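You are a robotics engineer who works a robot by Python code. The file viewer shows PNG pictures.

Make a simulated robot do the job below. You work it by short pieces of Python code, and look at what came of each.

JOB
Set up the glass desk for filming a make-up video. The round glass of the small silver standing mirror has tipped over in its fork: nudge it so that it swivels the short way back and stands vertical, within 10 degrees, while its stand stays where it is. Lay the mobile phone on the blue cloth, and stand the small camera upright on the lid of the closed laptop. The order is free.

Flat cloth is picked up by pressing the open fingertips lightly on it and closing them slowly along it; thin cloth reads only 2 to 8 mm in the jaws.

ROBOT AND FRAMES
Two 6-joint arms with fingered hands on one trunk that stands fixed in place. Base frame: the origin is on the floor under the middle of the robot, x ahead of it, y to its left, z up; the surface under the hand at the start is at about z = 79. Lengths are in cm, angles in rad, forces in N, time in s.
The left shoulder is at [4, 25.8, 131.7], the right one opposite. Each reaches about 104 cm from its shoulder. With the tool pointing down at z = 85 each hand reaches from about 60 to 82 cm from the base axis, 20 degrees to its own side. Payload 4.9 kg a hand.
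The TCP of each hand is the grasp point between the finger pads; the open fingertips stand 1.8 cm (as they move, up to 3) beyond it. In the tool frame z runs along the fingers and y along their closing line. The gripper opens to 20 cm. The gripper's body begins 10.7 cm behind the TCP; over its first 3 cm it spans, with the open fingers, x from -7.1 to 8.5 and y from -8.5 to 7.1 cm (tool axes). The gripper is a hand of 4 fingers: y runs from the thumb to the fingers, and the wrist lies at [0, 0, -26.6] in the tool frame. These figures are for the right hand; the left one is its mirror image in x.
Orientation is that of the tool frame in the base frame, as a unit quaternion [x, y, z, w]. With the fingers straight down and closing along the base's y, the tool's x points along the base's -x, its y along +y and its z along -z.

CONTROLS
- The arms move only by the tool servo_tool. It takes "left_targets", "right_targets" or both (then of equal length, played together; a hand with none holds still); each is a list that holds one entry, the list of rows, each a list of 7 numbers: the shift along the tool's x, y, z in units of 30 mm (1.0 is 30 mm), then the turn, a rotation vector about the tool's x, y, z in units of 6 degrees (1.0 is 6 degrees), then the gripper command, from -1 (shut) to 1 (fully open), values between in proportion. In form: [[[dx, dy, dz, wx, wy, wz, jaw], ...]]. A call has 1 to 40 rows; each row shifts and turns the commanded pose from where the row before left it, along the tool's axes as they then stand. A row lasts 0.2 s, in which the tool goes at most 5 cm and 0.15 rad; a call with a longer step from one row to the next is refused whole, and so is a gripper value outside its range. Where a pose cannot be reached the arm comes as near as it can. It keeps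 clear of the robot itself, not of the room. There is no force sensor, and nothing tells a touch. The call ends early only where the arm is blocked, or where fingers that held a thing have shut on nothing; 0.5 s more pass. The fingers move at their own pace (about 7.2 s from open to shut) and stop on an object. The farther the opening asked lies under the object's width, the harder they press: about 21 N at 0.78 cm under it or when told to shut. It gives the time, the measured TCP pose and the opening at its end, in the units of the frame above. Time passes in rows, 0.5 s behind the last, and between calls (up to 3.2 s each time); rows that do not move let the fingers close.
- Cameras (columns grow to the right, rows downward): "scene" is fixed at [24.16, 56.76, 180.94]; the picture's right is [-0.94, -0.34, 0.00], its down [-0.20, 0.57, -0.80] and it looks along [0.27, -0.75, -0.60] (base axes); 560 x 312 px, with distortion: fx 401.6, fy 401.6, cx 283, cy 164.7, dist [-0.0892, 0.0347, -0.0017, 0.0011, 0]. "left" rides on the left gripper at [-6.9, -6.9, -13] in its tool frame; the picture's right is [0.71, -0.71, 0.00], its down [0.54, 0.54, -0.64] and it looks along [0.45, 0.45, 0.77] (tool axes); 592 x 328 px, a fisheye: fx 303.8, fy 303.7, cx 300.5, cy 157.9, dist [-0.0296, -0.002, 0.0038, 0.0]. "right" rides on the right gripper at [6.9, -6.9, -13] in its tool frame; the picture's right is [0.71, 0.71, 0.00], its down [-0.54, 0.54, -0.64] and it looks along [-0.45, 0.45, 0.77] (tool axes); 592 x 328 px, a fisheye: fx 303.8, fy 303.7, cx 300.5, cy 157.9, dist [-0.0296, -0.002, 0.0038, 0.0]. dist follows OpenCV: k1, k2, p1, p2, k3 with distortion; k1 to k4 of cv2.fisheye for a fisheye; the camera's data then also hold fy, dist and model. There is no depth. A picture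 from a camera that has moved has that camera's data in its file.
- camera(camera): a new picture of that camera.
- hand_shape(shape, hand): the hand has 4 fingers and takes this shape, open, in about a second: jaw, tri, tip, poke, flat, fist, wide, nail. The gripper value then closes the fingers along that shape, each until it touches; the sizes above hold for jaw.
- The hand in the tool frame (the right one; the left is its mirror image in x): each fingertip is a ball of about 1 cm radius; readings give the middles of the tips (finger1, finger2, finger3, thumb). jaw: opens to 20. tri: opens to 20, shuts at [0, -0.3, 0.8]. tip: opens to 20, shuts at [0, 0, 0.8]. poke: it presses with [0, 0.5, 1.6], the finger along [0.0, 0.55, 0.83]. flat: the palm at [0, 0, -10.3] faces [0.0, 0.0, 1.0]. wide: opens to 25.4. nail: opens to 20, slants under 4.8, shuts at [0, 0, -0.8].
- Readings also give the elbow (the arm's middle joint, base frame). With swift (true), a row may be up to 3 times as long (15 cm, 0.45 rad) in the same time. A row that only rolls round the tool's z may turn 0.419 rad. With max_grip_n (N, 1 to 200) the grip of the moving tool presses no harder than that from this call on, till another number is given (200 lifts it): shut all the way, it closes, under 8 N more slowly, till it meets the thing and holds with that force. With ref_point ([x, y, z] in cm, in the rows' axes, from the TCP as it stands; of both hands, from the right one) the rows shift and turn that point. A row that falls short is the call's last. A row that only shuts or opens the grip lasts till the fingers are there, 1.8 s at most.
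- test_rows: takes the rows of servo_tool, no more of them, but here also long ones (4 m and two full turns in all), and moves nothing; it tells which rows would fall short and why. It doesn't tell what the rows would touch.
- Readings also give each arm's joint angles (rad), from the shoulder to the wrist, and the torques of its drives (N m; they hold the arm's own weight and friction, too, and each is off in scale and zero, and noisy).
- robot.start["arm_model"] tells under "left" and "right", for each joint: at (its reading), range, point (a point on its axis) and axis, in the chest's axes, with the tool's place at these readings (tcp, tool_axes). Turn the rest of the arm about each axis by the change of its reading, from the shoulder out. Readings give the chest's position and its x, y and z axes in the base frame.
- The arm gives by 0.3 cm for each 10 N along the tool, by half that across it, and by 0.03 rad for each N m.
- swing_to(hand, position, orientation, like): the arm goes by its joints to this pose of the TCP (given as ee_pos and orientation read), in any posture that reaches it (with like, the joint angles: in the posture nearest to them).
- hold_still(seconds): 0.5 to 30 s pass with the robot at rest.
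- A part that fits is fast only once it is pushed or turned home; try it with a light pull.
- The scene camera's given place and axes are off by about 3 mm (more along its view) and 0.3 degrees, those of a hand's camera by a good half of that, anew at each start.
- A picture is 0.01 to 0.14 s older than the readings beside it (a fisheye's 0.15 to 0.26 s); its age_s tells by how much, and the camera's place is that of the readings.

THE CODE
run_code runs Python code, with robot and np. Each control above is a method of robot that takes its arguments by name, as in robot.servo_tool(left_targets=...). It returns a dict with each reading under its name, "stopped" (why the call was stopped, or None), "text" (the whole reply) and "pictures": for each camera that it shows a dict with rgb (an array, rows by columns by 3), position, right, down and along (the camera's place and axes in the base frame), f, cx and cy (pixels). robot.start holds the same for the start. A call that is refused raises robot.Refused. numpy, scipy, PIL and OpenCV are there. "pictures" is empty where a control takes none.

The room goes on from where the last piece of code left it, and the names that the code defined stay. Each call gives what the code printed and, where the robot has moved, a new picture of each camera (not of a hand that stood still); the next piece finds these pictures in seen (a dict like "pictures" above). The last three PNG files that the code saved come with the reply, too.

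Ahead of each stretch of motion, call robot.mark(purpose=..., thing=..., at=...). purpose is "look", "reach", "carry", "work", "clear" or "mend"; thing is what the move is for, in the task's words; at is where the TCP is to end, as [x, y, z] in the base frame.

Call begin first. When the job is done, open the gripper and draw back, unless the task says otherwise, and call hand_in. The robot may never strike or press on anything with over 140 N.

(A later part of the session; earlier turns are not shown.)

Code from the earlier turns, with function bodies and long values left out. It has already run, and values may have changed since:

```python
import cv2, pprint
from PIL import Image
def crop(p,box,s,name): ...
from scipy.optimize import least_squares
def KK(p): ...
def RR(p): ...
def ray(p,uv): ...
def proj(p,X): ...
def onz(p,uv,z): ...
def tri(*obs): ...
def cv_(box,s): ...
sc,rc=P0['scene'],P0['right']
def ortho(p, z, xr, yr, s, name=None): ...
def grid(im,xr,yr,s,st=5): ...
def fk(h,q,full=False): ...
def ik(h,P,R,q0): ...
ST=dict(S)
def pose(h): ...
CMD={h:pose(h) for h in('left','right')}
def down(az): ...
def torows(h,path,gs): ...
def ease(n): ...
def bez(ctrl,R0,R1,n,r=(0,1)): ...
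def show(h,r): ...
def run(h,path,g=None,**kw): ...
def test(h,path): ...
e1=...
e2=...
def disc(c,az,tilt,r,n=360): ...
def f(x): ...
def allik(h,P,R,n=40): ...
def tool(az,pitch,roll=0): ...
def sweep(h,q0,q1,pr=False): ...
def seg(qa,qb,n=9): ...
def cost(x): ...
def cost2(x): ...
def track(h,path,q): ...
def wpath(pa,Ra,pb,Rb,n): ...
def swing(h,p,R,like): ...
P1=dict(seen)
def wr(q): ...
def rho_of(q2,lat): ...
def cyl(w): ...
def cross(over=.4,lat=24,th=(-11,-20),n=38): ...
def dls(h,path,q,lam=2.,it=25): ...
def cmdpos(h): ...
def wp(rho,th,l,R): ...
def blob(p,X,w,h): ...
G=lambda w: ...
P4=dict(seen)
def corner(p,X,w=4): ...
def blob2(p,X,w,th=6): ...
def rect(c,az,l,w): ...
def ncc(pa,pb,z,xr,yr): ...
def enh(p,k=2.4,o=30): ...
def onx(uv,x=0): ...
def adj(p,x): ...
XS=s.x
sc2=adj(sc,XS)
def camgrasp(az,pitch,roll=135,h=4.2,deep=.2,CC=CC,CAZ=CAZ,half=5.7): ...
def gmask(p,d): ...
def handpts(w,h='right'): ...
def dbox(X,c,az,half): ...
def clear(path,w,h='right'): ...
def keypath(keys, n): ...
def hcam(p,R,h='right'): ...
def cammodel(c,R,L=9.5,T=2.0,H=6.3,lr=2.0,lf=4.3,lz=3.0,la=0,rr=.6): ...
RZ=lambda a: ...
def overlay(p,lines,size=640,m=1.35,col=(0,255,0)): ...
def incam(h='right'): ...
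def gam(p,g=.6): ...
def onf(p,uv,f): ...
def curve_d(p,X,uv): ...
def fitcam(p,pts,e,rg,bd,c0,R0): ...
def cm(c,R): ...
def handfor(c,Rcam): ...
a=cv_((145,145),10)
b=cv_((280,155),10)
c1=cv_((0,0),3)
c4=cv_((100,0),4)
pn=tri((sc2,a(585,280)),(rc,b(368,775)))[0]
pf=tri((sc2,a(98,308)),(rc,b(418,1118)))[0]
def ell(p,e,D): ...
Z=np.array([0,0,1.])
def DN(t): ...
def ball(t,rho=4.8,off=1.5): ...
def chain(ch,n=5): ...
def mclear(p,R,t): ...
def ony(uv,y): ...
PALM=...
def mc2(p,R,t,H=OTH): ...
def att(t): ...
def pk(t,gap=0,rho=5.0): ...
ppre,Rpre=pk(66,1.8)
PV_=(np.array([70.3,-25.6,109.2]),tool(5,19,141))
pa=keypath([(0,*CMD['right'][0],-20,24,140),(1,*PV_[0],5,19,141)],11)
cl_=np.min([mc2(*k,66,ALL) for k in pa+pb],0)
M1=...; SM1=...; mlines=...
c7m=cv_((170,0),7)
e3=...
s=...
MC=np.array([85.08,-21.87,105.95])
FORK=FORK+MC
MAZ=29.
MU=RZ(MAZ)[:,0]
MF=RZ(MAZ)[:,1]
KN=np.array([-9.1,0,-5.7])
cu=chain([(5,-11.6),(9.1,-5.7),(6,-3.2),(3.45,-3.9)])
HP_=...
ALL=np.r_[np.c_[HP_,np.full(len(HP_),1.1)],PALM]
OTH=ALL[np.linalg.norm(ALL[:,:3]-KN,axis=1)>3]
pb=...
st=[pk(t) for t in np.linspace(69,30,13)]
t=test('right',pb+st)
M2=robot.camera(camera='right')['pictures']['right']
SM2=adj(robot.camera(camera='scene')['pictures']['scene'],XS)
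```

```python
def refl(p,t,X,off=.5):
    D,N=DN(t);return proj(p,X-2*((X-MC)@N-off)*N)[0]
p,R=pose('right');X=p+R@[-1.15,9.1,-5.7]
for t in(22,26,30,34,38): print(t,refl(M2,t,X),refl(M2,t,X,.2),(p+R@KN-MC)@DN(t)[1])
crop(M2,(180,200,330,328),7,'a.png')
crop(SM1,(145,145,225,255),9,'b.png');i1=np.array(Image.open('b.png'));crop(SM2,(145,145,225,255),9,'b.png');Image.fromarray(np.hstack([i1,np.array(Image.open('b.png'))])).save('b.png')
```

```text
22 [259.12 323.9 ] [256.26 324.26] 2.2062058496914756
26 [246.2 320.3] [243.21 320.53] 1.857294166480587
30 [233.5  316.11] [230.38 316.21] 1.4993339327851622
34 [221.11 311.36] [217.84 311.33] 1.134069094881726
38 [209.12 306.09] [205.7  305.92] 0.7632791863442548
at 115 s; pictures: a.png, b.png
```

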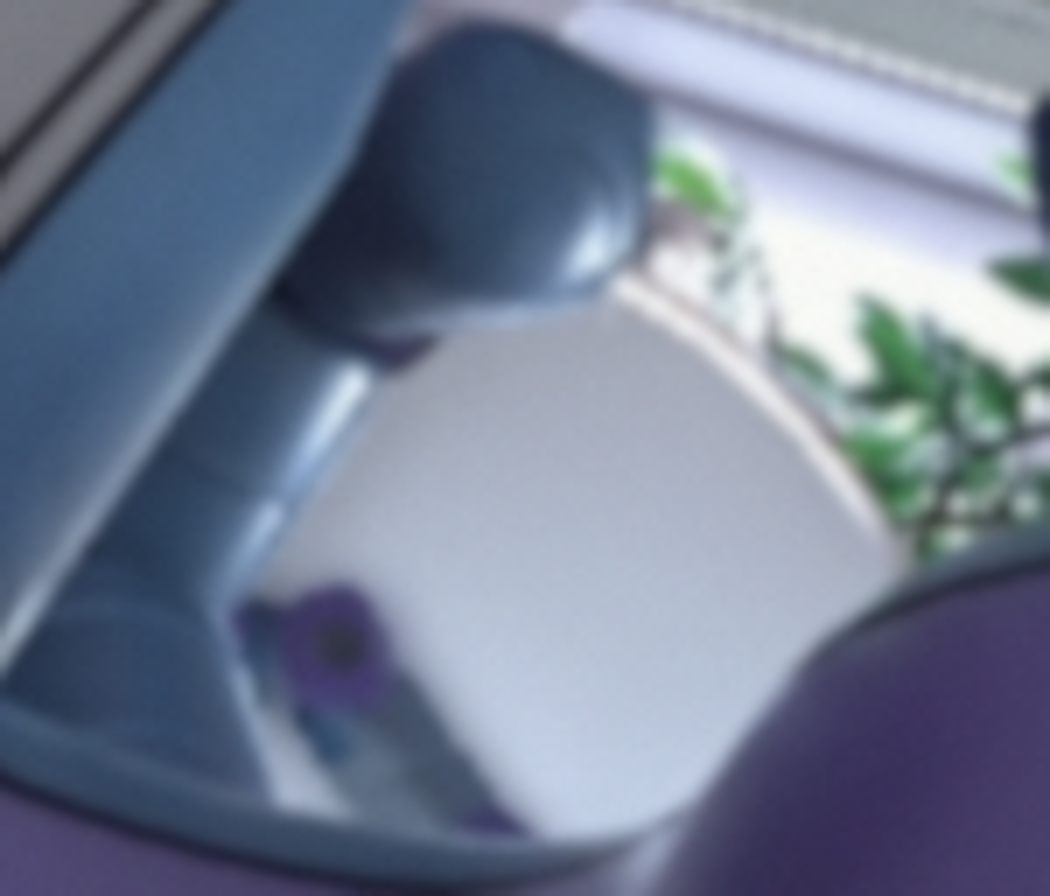

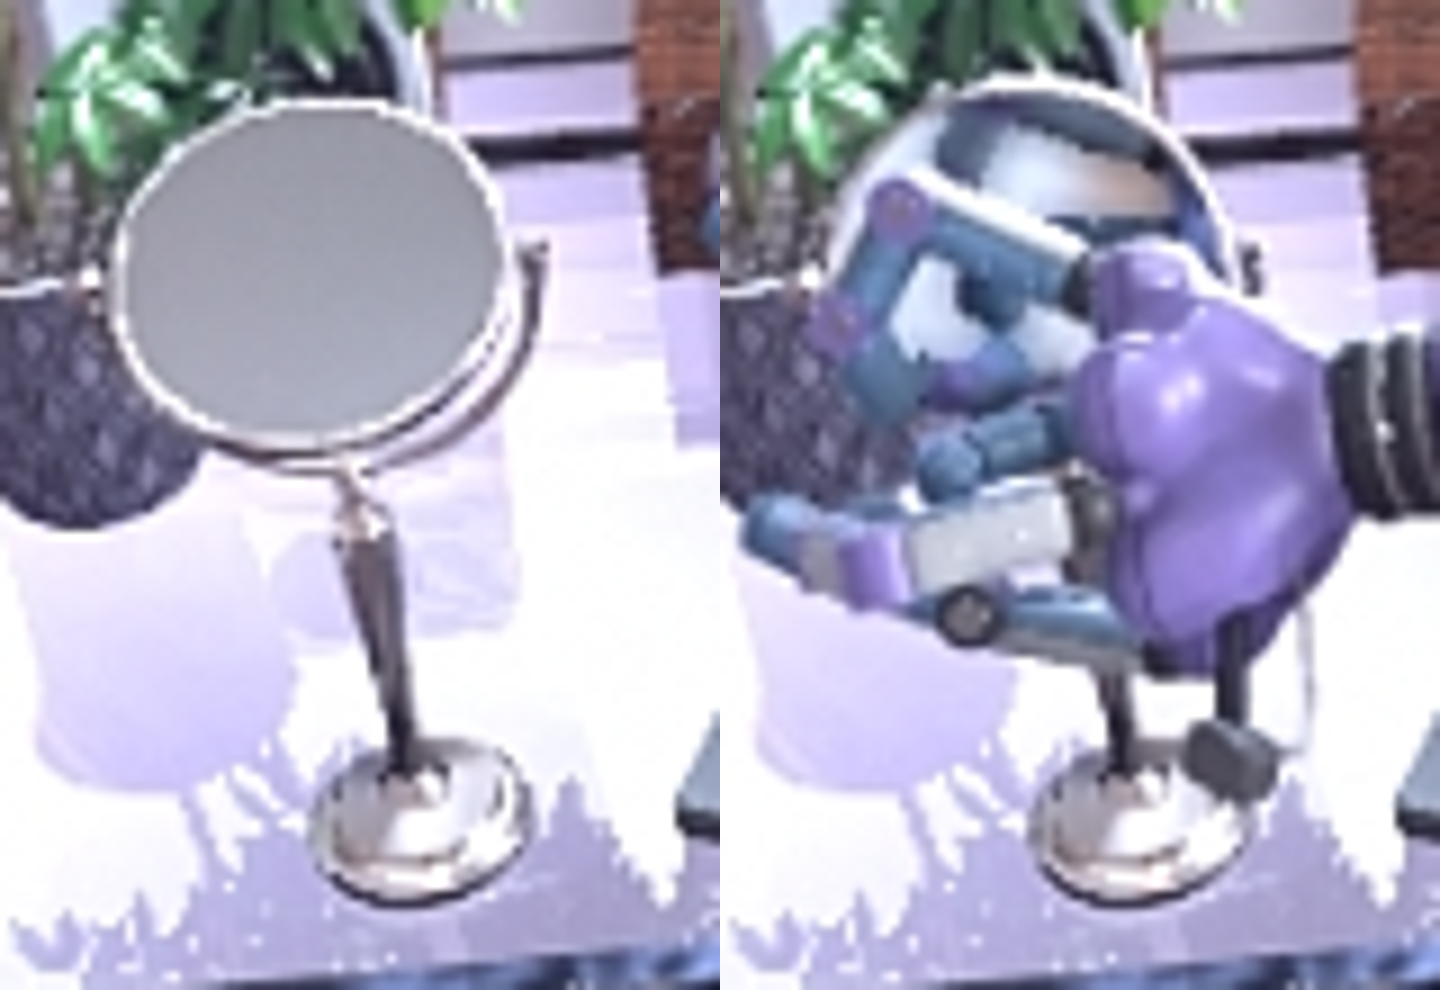

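```python
for t in(22,24,26,28,30): print(t,refl(M2,t,p+R@[-1.05,6.0,-3.3]))
r=run('right',[pk(30-22*s) for s in ease(10)],1)
M3=robot.camera(camera='right')['pictures']['right'];SM3=adj(robot.camera(camera='scene')['pictures']['scene'],XS)
Image.fromarray(np.hstack([overlay(M3,mlines(4),900,1.15),overlay(SM3,mlines(4),900,1.3)])).save('b.png');crop(M3,(180,200,330,328),7,'a.png')
p,R=pose('right')
for t in(0,3,6,9): print(t,[refl(M3,t,p+R@X) for X in([-1.05,6.0,-3.3],[-1.15,9.1,-5.7],[0,0,.8])])
```

```text
22 [235.62 293.86]
24 [230.14 291.61]
26 [224.76 289.23]
28 [219.49 286.72]
30 [214.36 284.09]
stopped None t 117.8
  ee_pos [86.04, -9.51, 102.33]
  orientation [0.482, 0.572, 0.59, 0.304]
  grip_width 0.0
  fingertips [[3.44, 0.0, -3.9], [-0.01, 3.39, -3.85], [-3.4, -0.01, -3.86], [-0.03, 0.0, 0.78]]
  joint angles [0.426, -0.129, 0.0, 1.382, 0.853, -0.595, -0.422]
  joint torques [23.81, -4.21, -1.48, 13.38, 0.64, 1.39, -0.01]
  elbow [22.2, -21.0, 99.54]
  err [ 0.07 -0.07 -0.2 ] [ 0.09 -0.11 -0.38]
0 [array([252.76, 302.9 ]), array([280.38, 331.4 ]), array([202.51, 253.34])]
3 [array([244.39, 300.33]), array([270.74, 329.8 ]), array([194.93, 247.66])]
6 [array([236.19, 297.42]), array([261.13, 327.83]), array([187.85, 241.6 ])]
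9 [array([228.19, 294.18]), array([251.59, 325.51]), array([181.34, 235.18])]
at 118 s; pictures: scene, right, b.png, a.png
```

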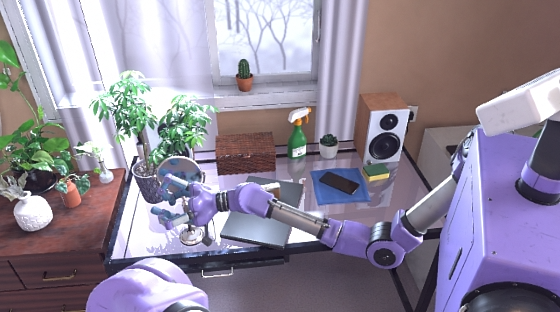

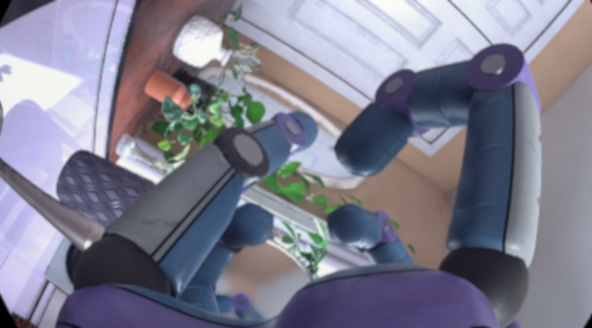

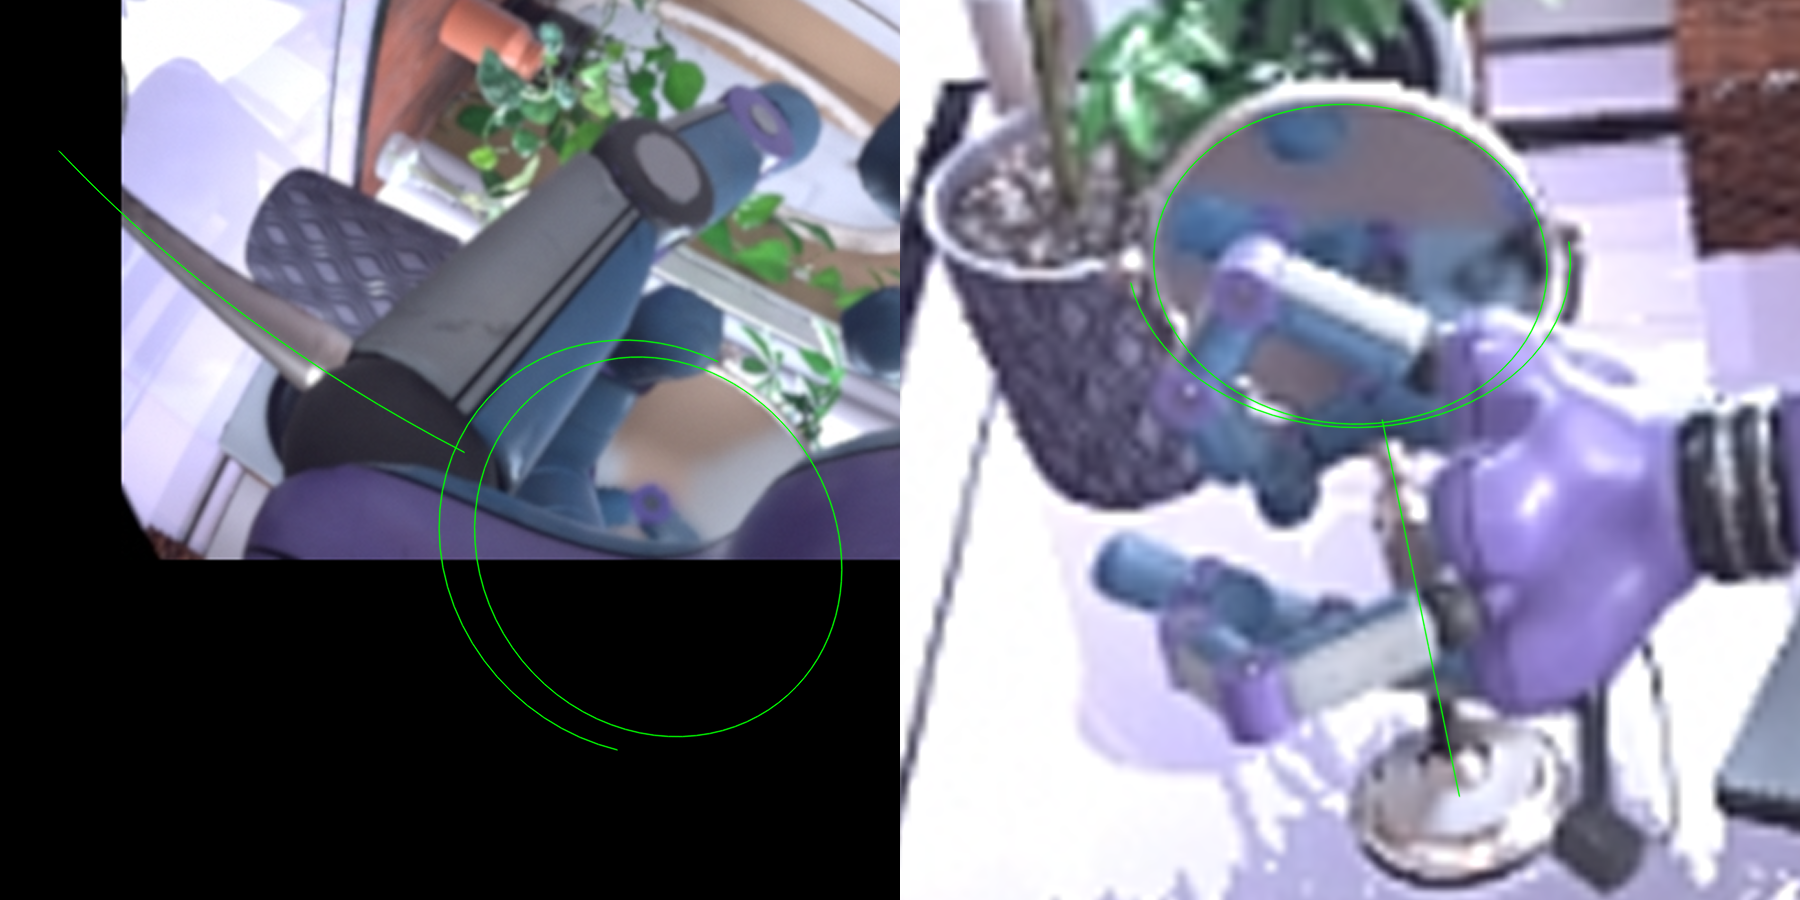

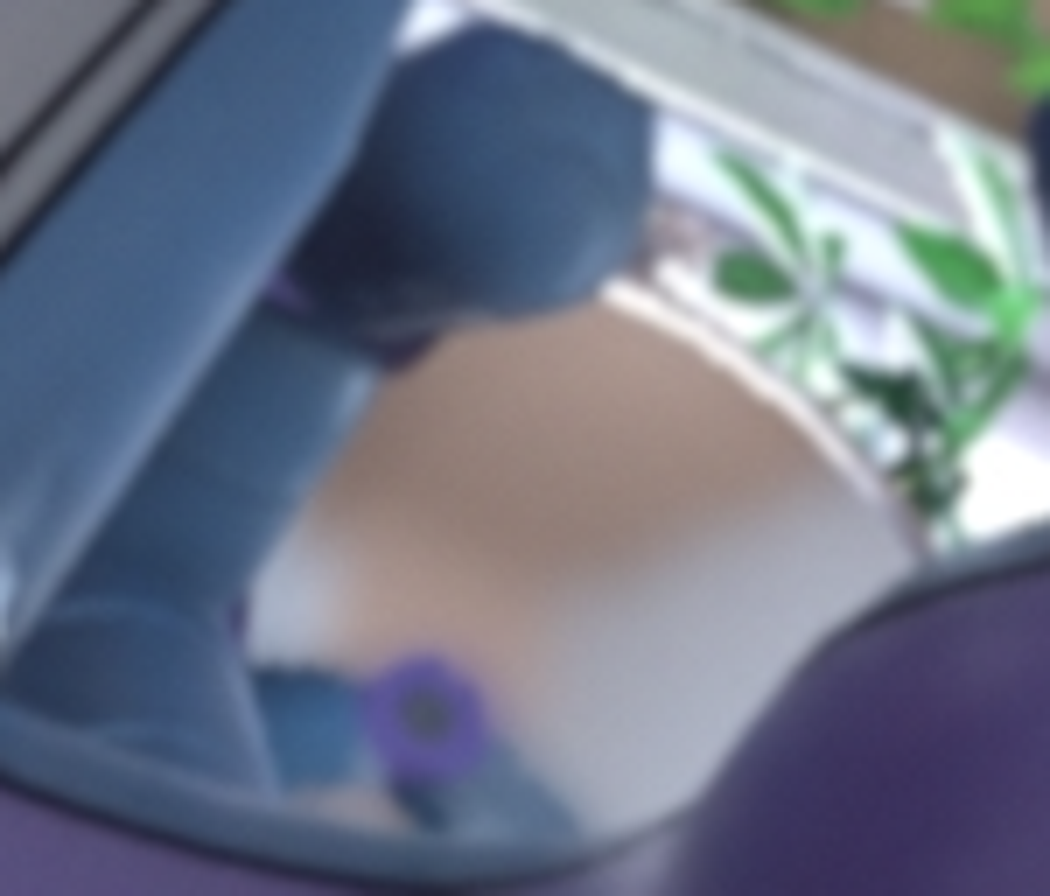

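```python
pe,Re=pk(4)
pr=keypath([(0,*pe,23,6+8*4/66,97+48*4/66),(.1,*(pe+1.5*MF-1.0*MU),24,6.5,100),(.55,73.5,-14.5,104,25,10,102),(1,62,-27,107,16,16,104)],17)
print([mc2(*k,0,ALL) for k in pr],clear(pr,8));print(proj(hcam(*pr[-1]),[pn,pf,MC+6.5*Z,MC-6.5*Z]).round());st=[pk(8-4*s) for s in ease(4)];t=test('right',st+pr)
if 'every row' in t['text'] and min(min(mc2(*k,0,ALL)) for k in pr[3:])>1.2:
    r=run('right',st,1)
    robot.mark(purpose='clear',thing='round glass of the standing mirror',at=[62,-27,107])
    r=run('right',pr,1)
    M4=robot.camera(camera='right')['pictures']['right'];SM4=adj(robot.camera(camera='scene')['pictures']['scene'],XS)
    Image.fromarray(np.hstack([overlay(M4,mlines(0)[:1],900,1.6),overlay(SM4,mlines(0)[:1],900,1.6)])).save('b.png');crop(SM4,(90,60,450,290),4,'a.png')
```

```text
[(0.4, 1.5), (0.8, 1.8), (1.5, 2.3), (2.0, 2.7), (2.3, 2.7), (2.5, 2.5), (3.0, 2.7), (4.3, 3.7), (5.7, 5.1), (7.2, 6.6), (8.9, 8.2), (10.4, 10.0), (11.5, 10.9), (12.9, 12.2), (14.1, 13.3), (14.9, 14.1), (15.2, 14.4)] {'box': 34.8, 'lap': 16.9, 'spray': 36.2, 'succ': 43.4, 'mirror': -5.1, 'desk': 14.9, 'cam': 19.3, 'leaf': 14.2}
[[315.  83.]
 [346.  44.]
 [374.  88.]
 [290.  30.]]
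every row is in reach
right fingertips at the last pose, as now bent (base frame): [[57.7, -24.8, 108.7], [59.5, -28.5, 111.1], [59.1, -31.2, 107.1], [62.7, -26.8, 106.6]]
stopped None t 118.9
  ee_pos [86.11, -9.81, 101.79]
  orientation [0.467, 0.583, 0.584, 0.318]
  grip_width 0.0
  fingertips [[3.44, 0.0, -3.9], [-0.01, 3.39, -3.85], [-3.4, -0.01, -3.86], [-0.03, 0.0, 0.78]]
  joint angles [0.424, -0.122, 0.0, 1.367, 0.881, -0.579, -0.501]
  joint torques [24.23, -3.24, -1.14, 12.98, 0.71, 1.42, -0.05]
  elbow [21.9, -21.23, 99.22]
  err [ 0.08 -0.13 -0.19] [ 0.14  0.23 -0.29]
stopped None t 122.7
  ee_pos [61.86, -26.96, 106.91]
  orientation [0.554, 0.575, 0.521, 0.3]
  grip_width 0.0
  fingertips [[3.44, 0.0, -3.9], [-0.01, 3.39, -3.85], [-3.4, -0.01, -3.86], [-0.03, 0.0, 0.78]]
  joint angles [-0.168, 0.616, 0.0, 2.271, 0.674, -0.808, 0.651]
  joint torques [10.86, 9.08, -1.4, 10.56, -0.27, 1.36, -0.1]
  elbow [1.89, -47.49, 101.32]
  err [-0.14  0.04 -0.09] [-0.01  0.04  0.13]
at 123 s; pictures: scene, right, b.png, a.png
```

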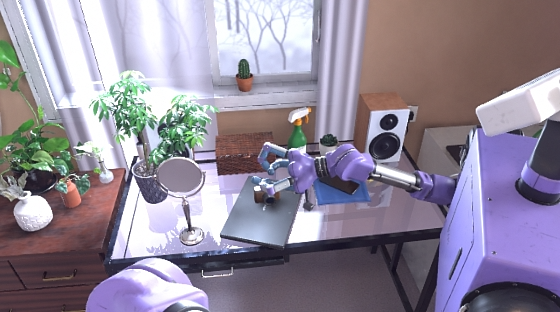

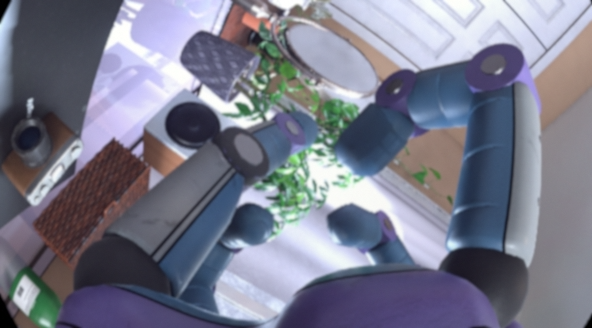

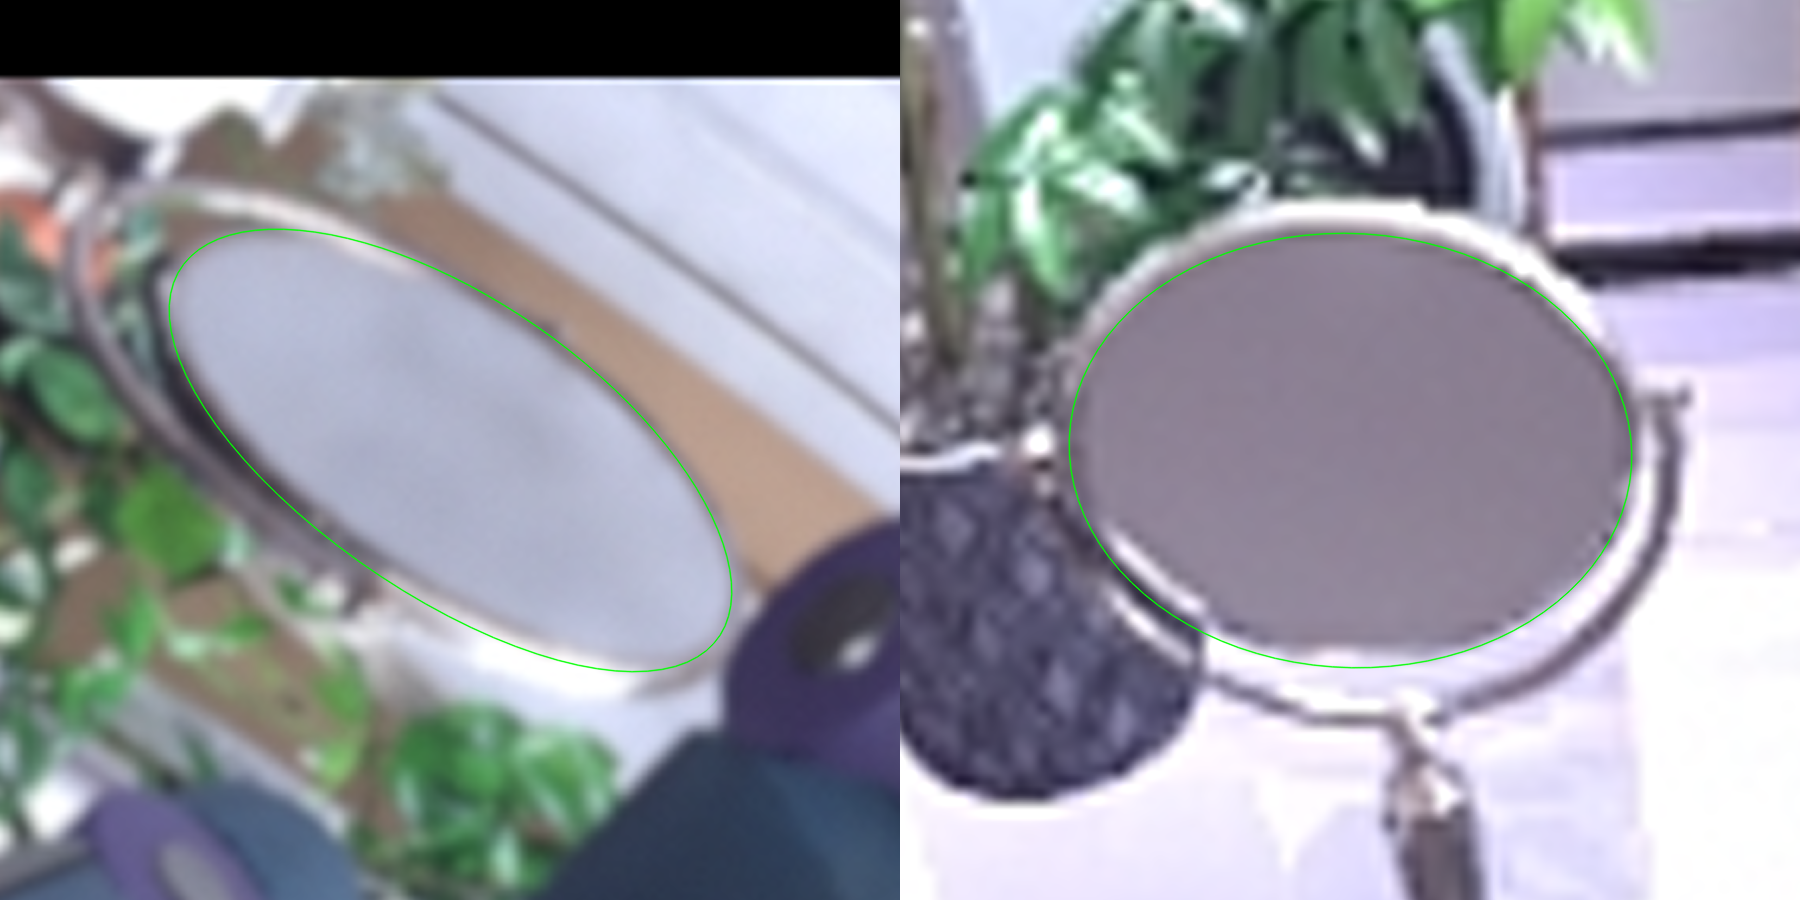

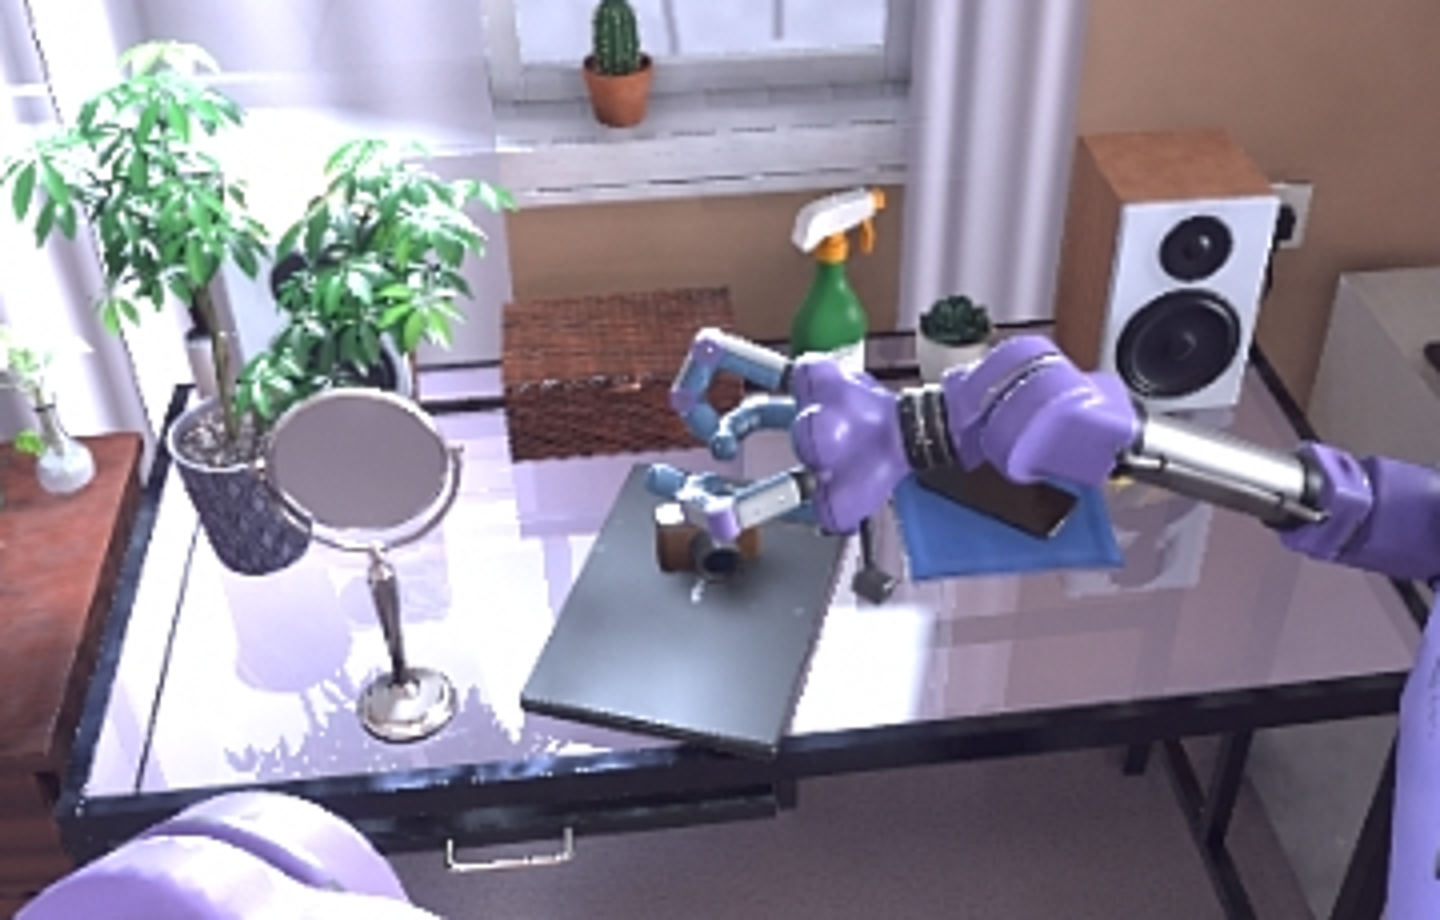

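```python
robot.mark(purpose='clear',thing='round glass of the standing mirror',at=[62,-27,107])
r=robot.hand_shape(shape='jaw',hand='right');ST.update(r);print(r['stopped'],r['right_grip_width'])
M5=robot.camera(camera='right')['pictures']['right'];SM5=adj(robot.camera(camera='scene')['pictures']['scene'],XS)
def outline(p,th):
    g=cv2.GaussianBlur(np.asarray(p['rgb']).astype('float32'),(0,0),.5);c=proj(p,MC+.5*MF)[0];o=[]
    for e in proj(p,disc(MC+.5*MF,np.radians(MAZ),0,6.45,49)[:-1]):
        s=np.linspace(.78,1.08,60);P=(c+s[:,None]*(e-c)).astype('float32');v=cv2.remap(g,P[None,:,0],P[None,:,1],cv2.INTER_LINEAR)[0];d=np.abs(v-v[0]).max(1)>th
        if d.any(): o.append(P[d.argmax()])
    return o
o1,o2=outline(M5,20),outline(SM5,25)
s=least_squares(lambda x:ell(M5,o1,disc(x[:3],x[3],x[4]-1,x[5],2000))+ell(SM5,o2,disc(x[:3],x[3],x[4]-1,x[5],2000)),[85,-21.6,106,.5,1.15,6.1],diff_step=1e-3,loss='soft_l1',f_scale=.5)
print(s.x,'tilt',np.degrees(s.x[4]-1),np.std(s.fun));crop(M5,(0,0,592,328),3,'a.png')
```

```text
None 18.98
[ 84.87 -21.41 106.06   0.45   1.01   6.33] tilt 0.35695836686654775 0.77317178849582
at 124 s; pictures: scene, right, a.png
```

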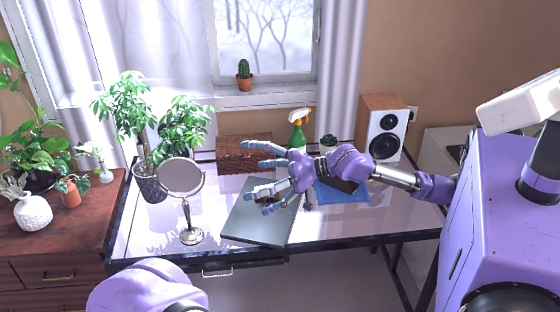

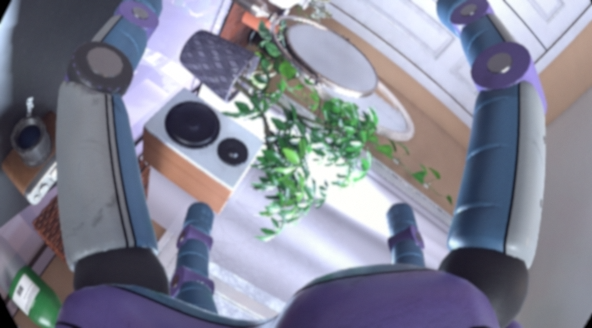

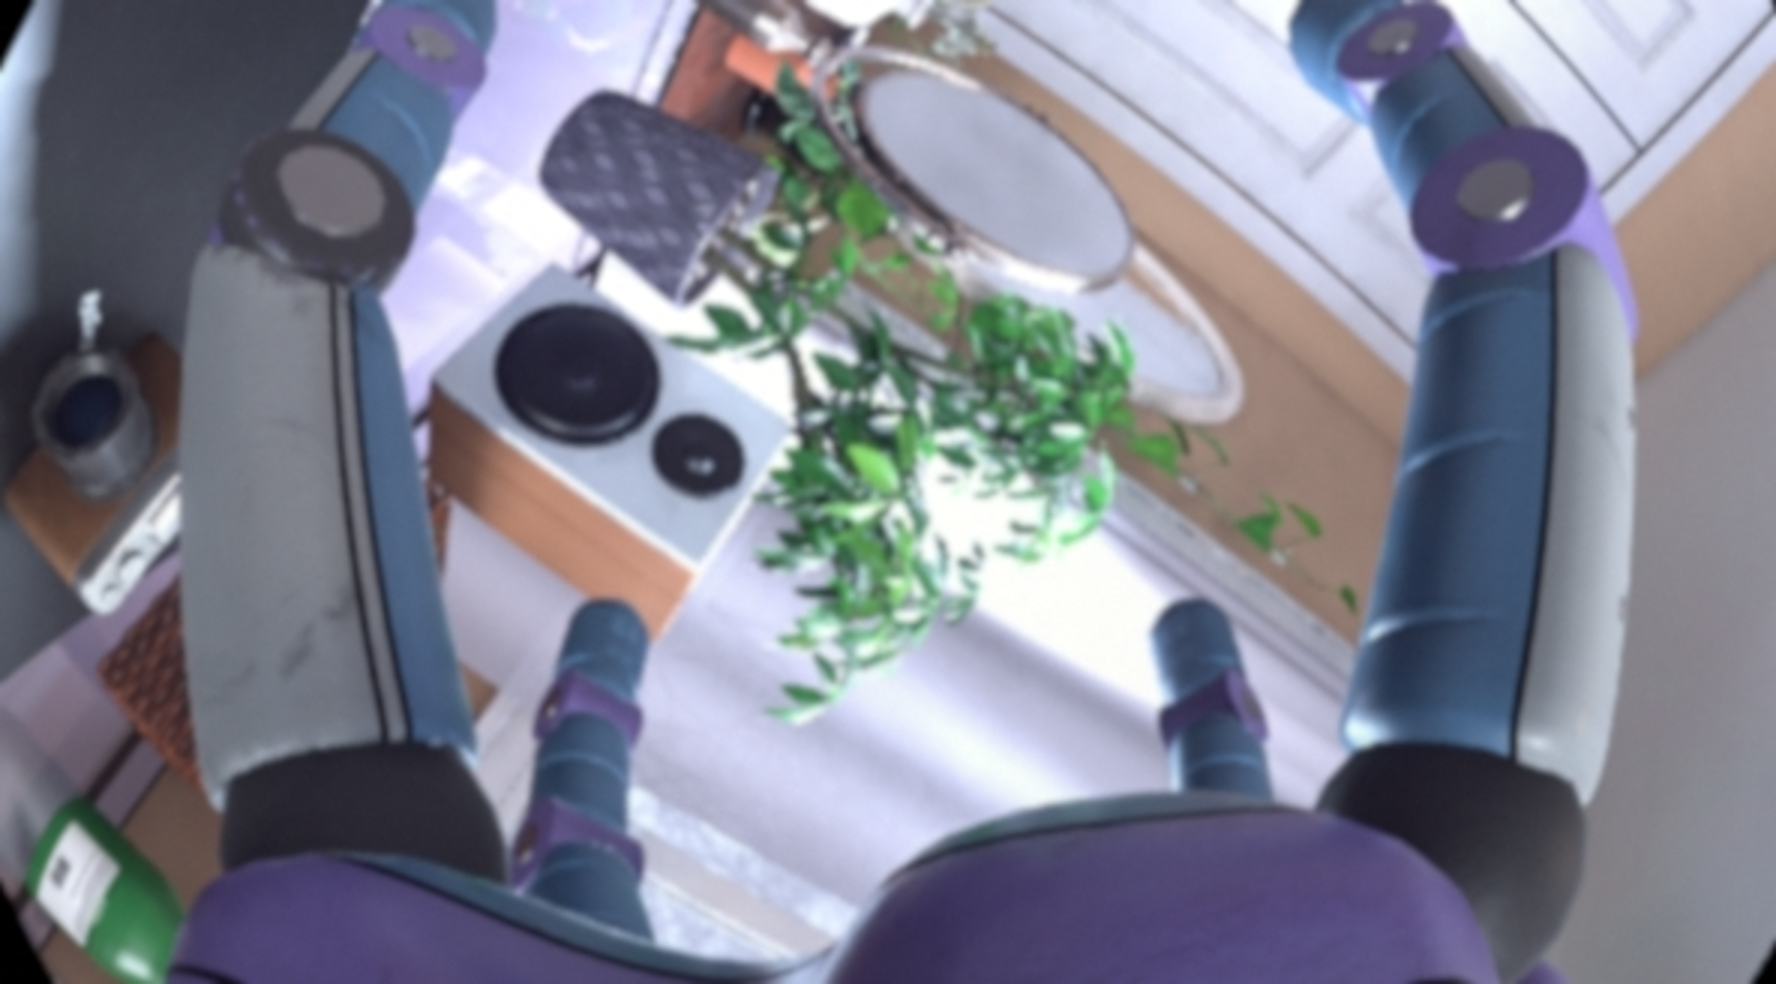

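Request:
hand_in()

```text
Handed in.
```

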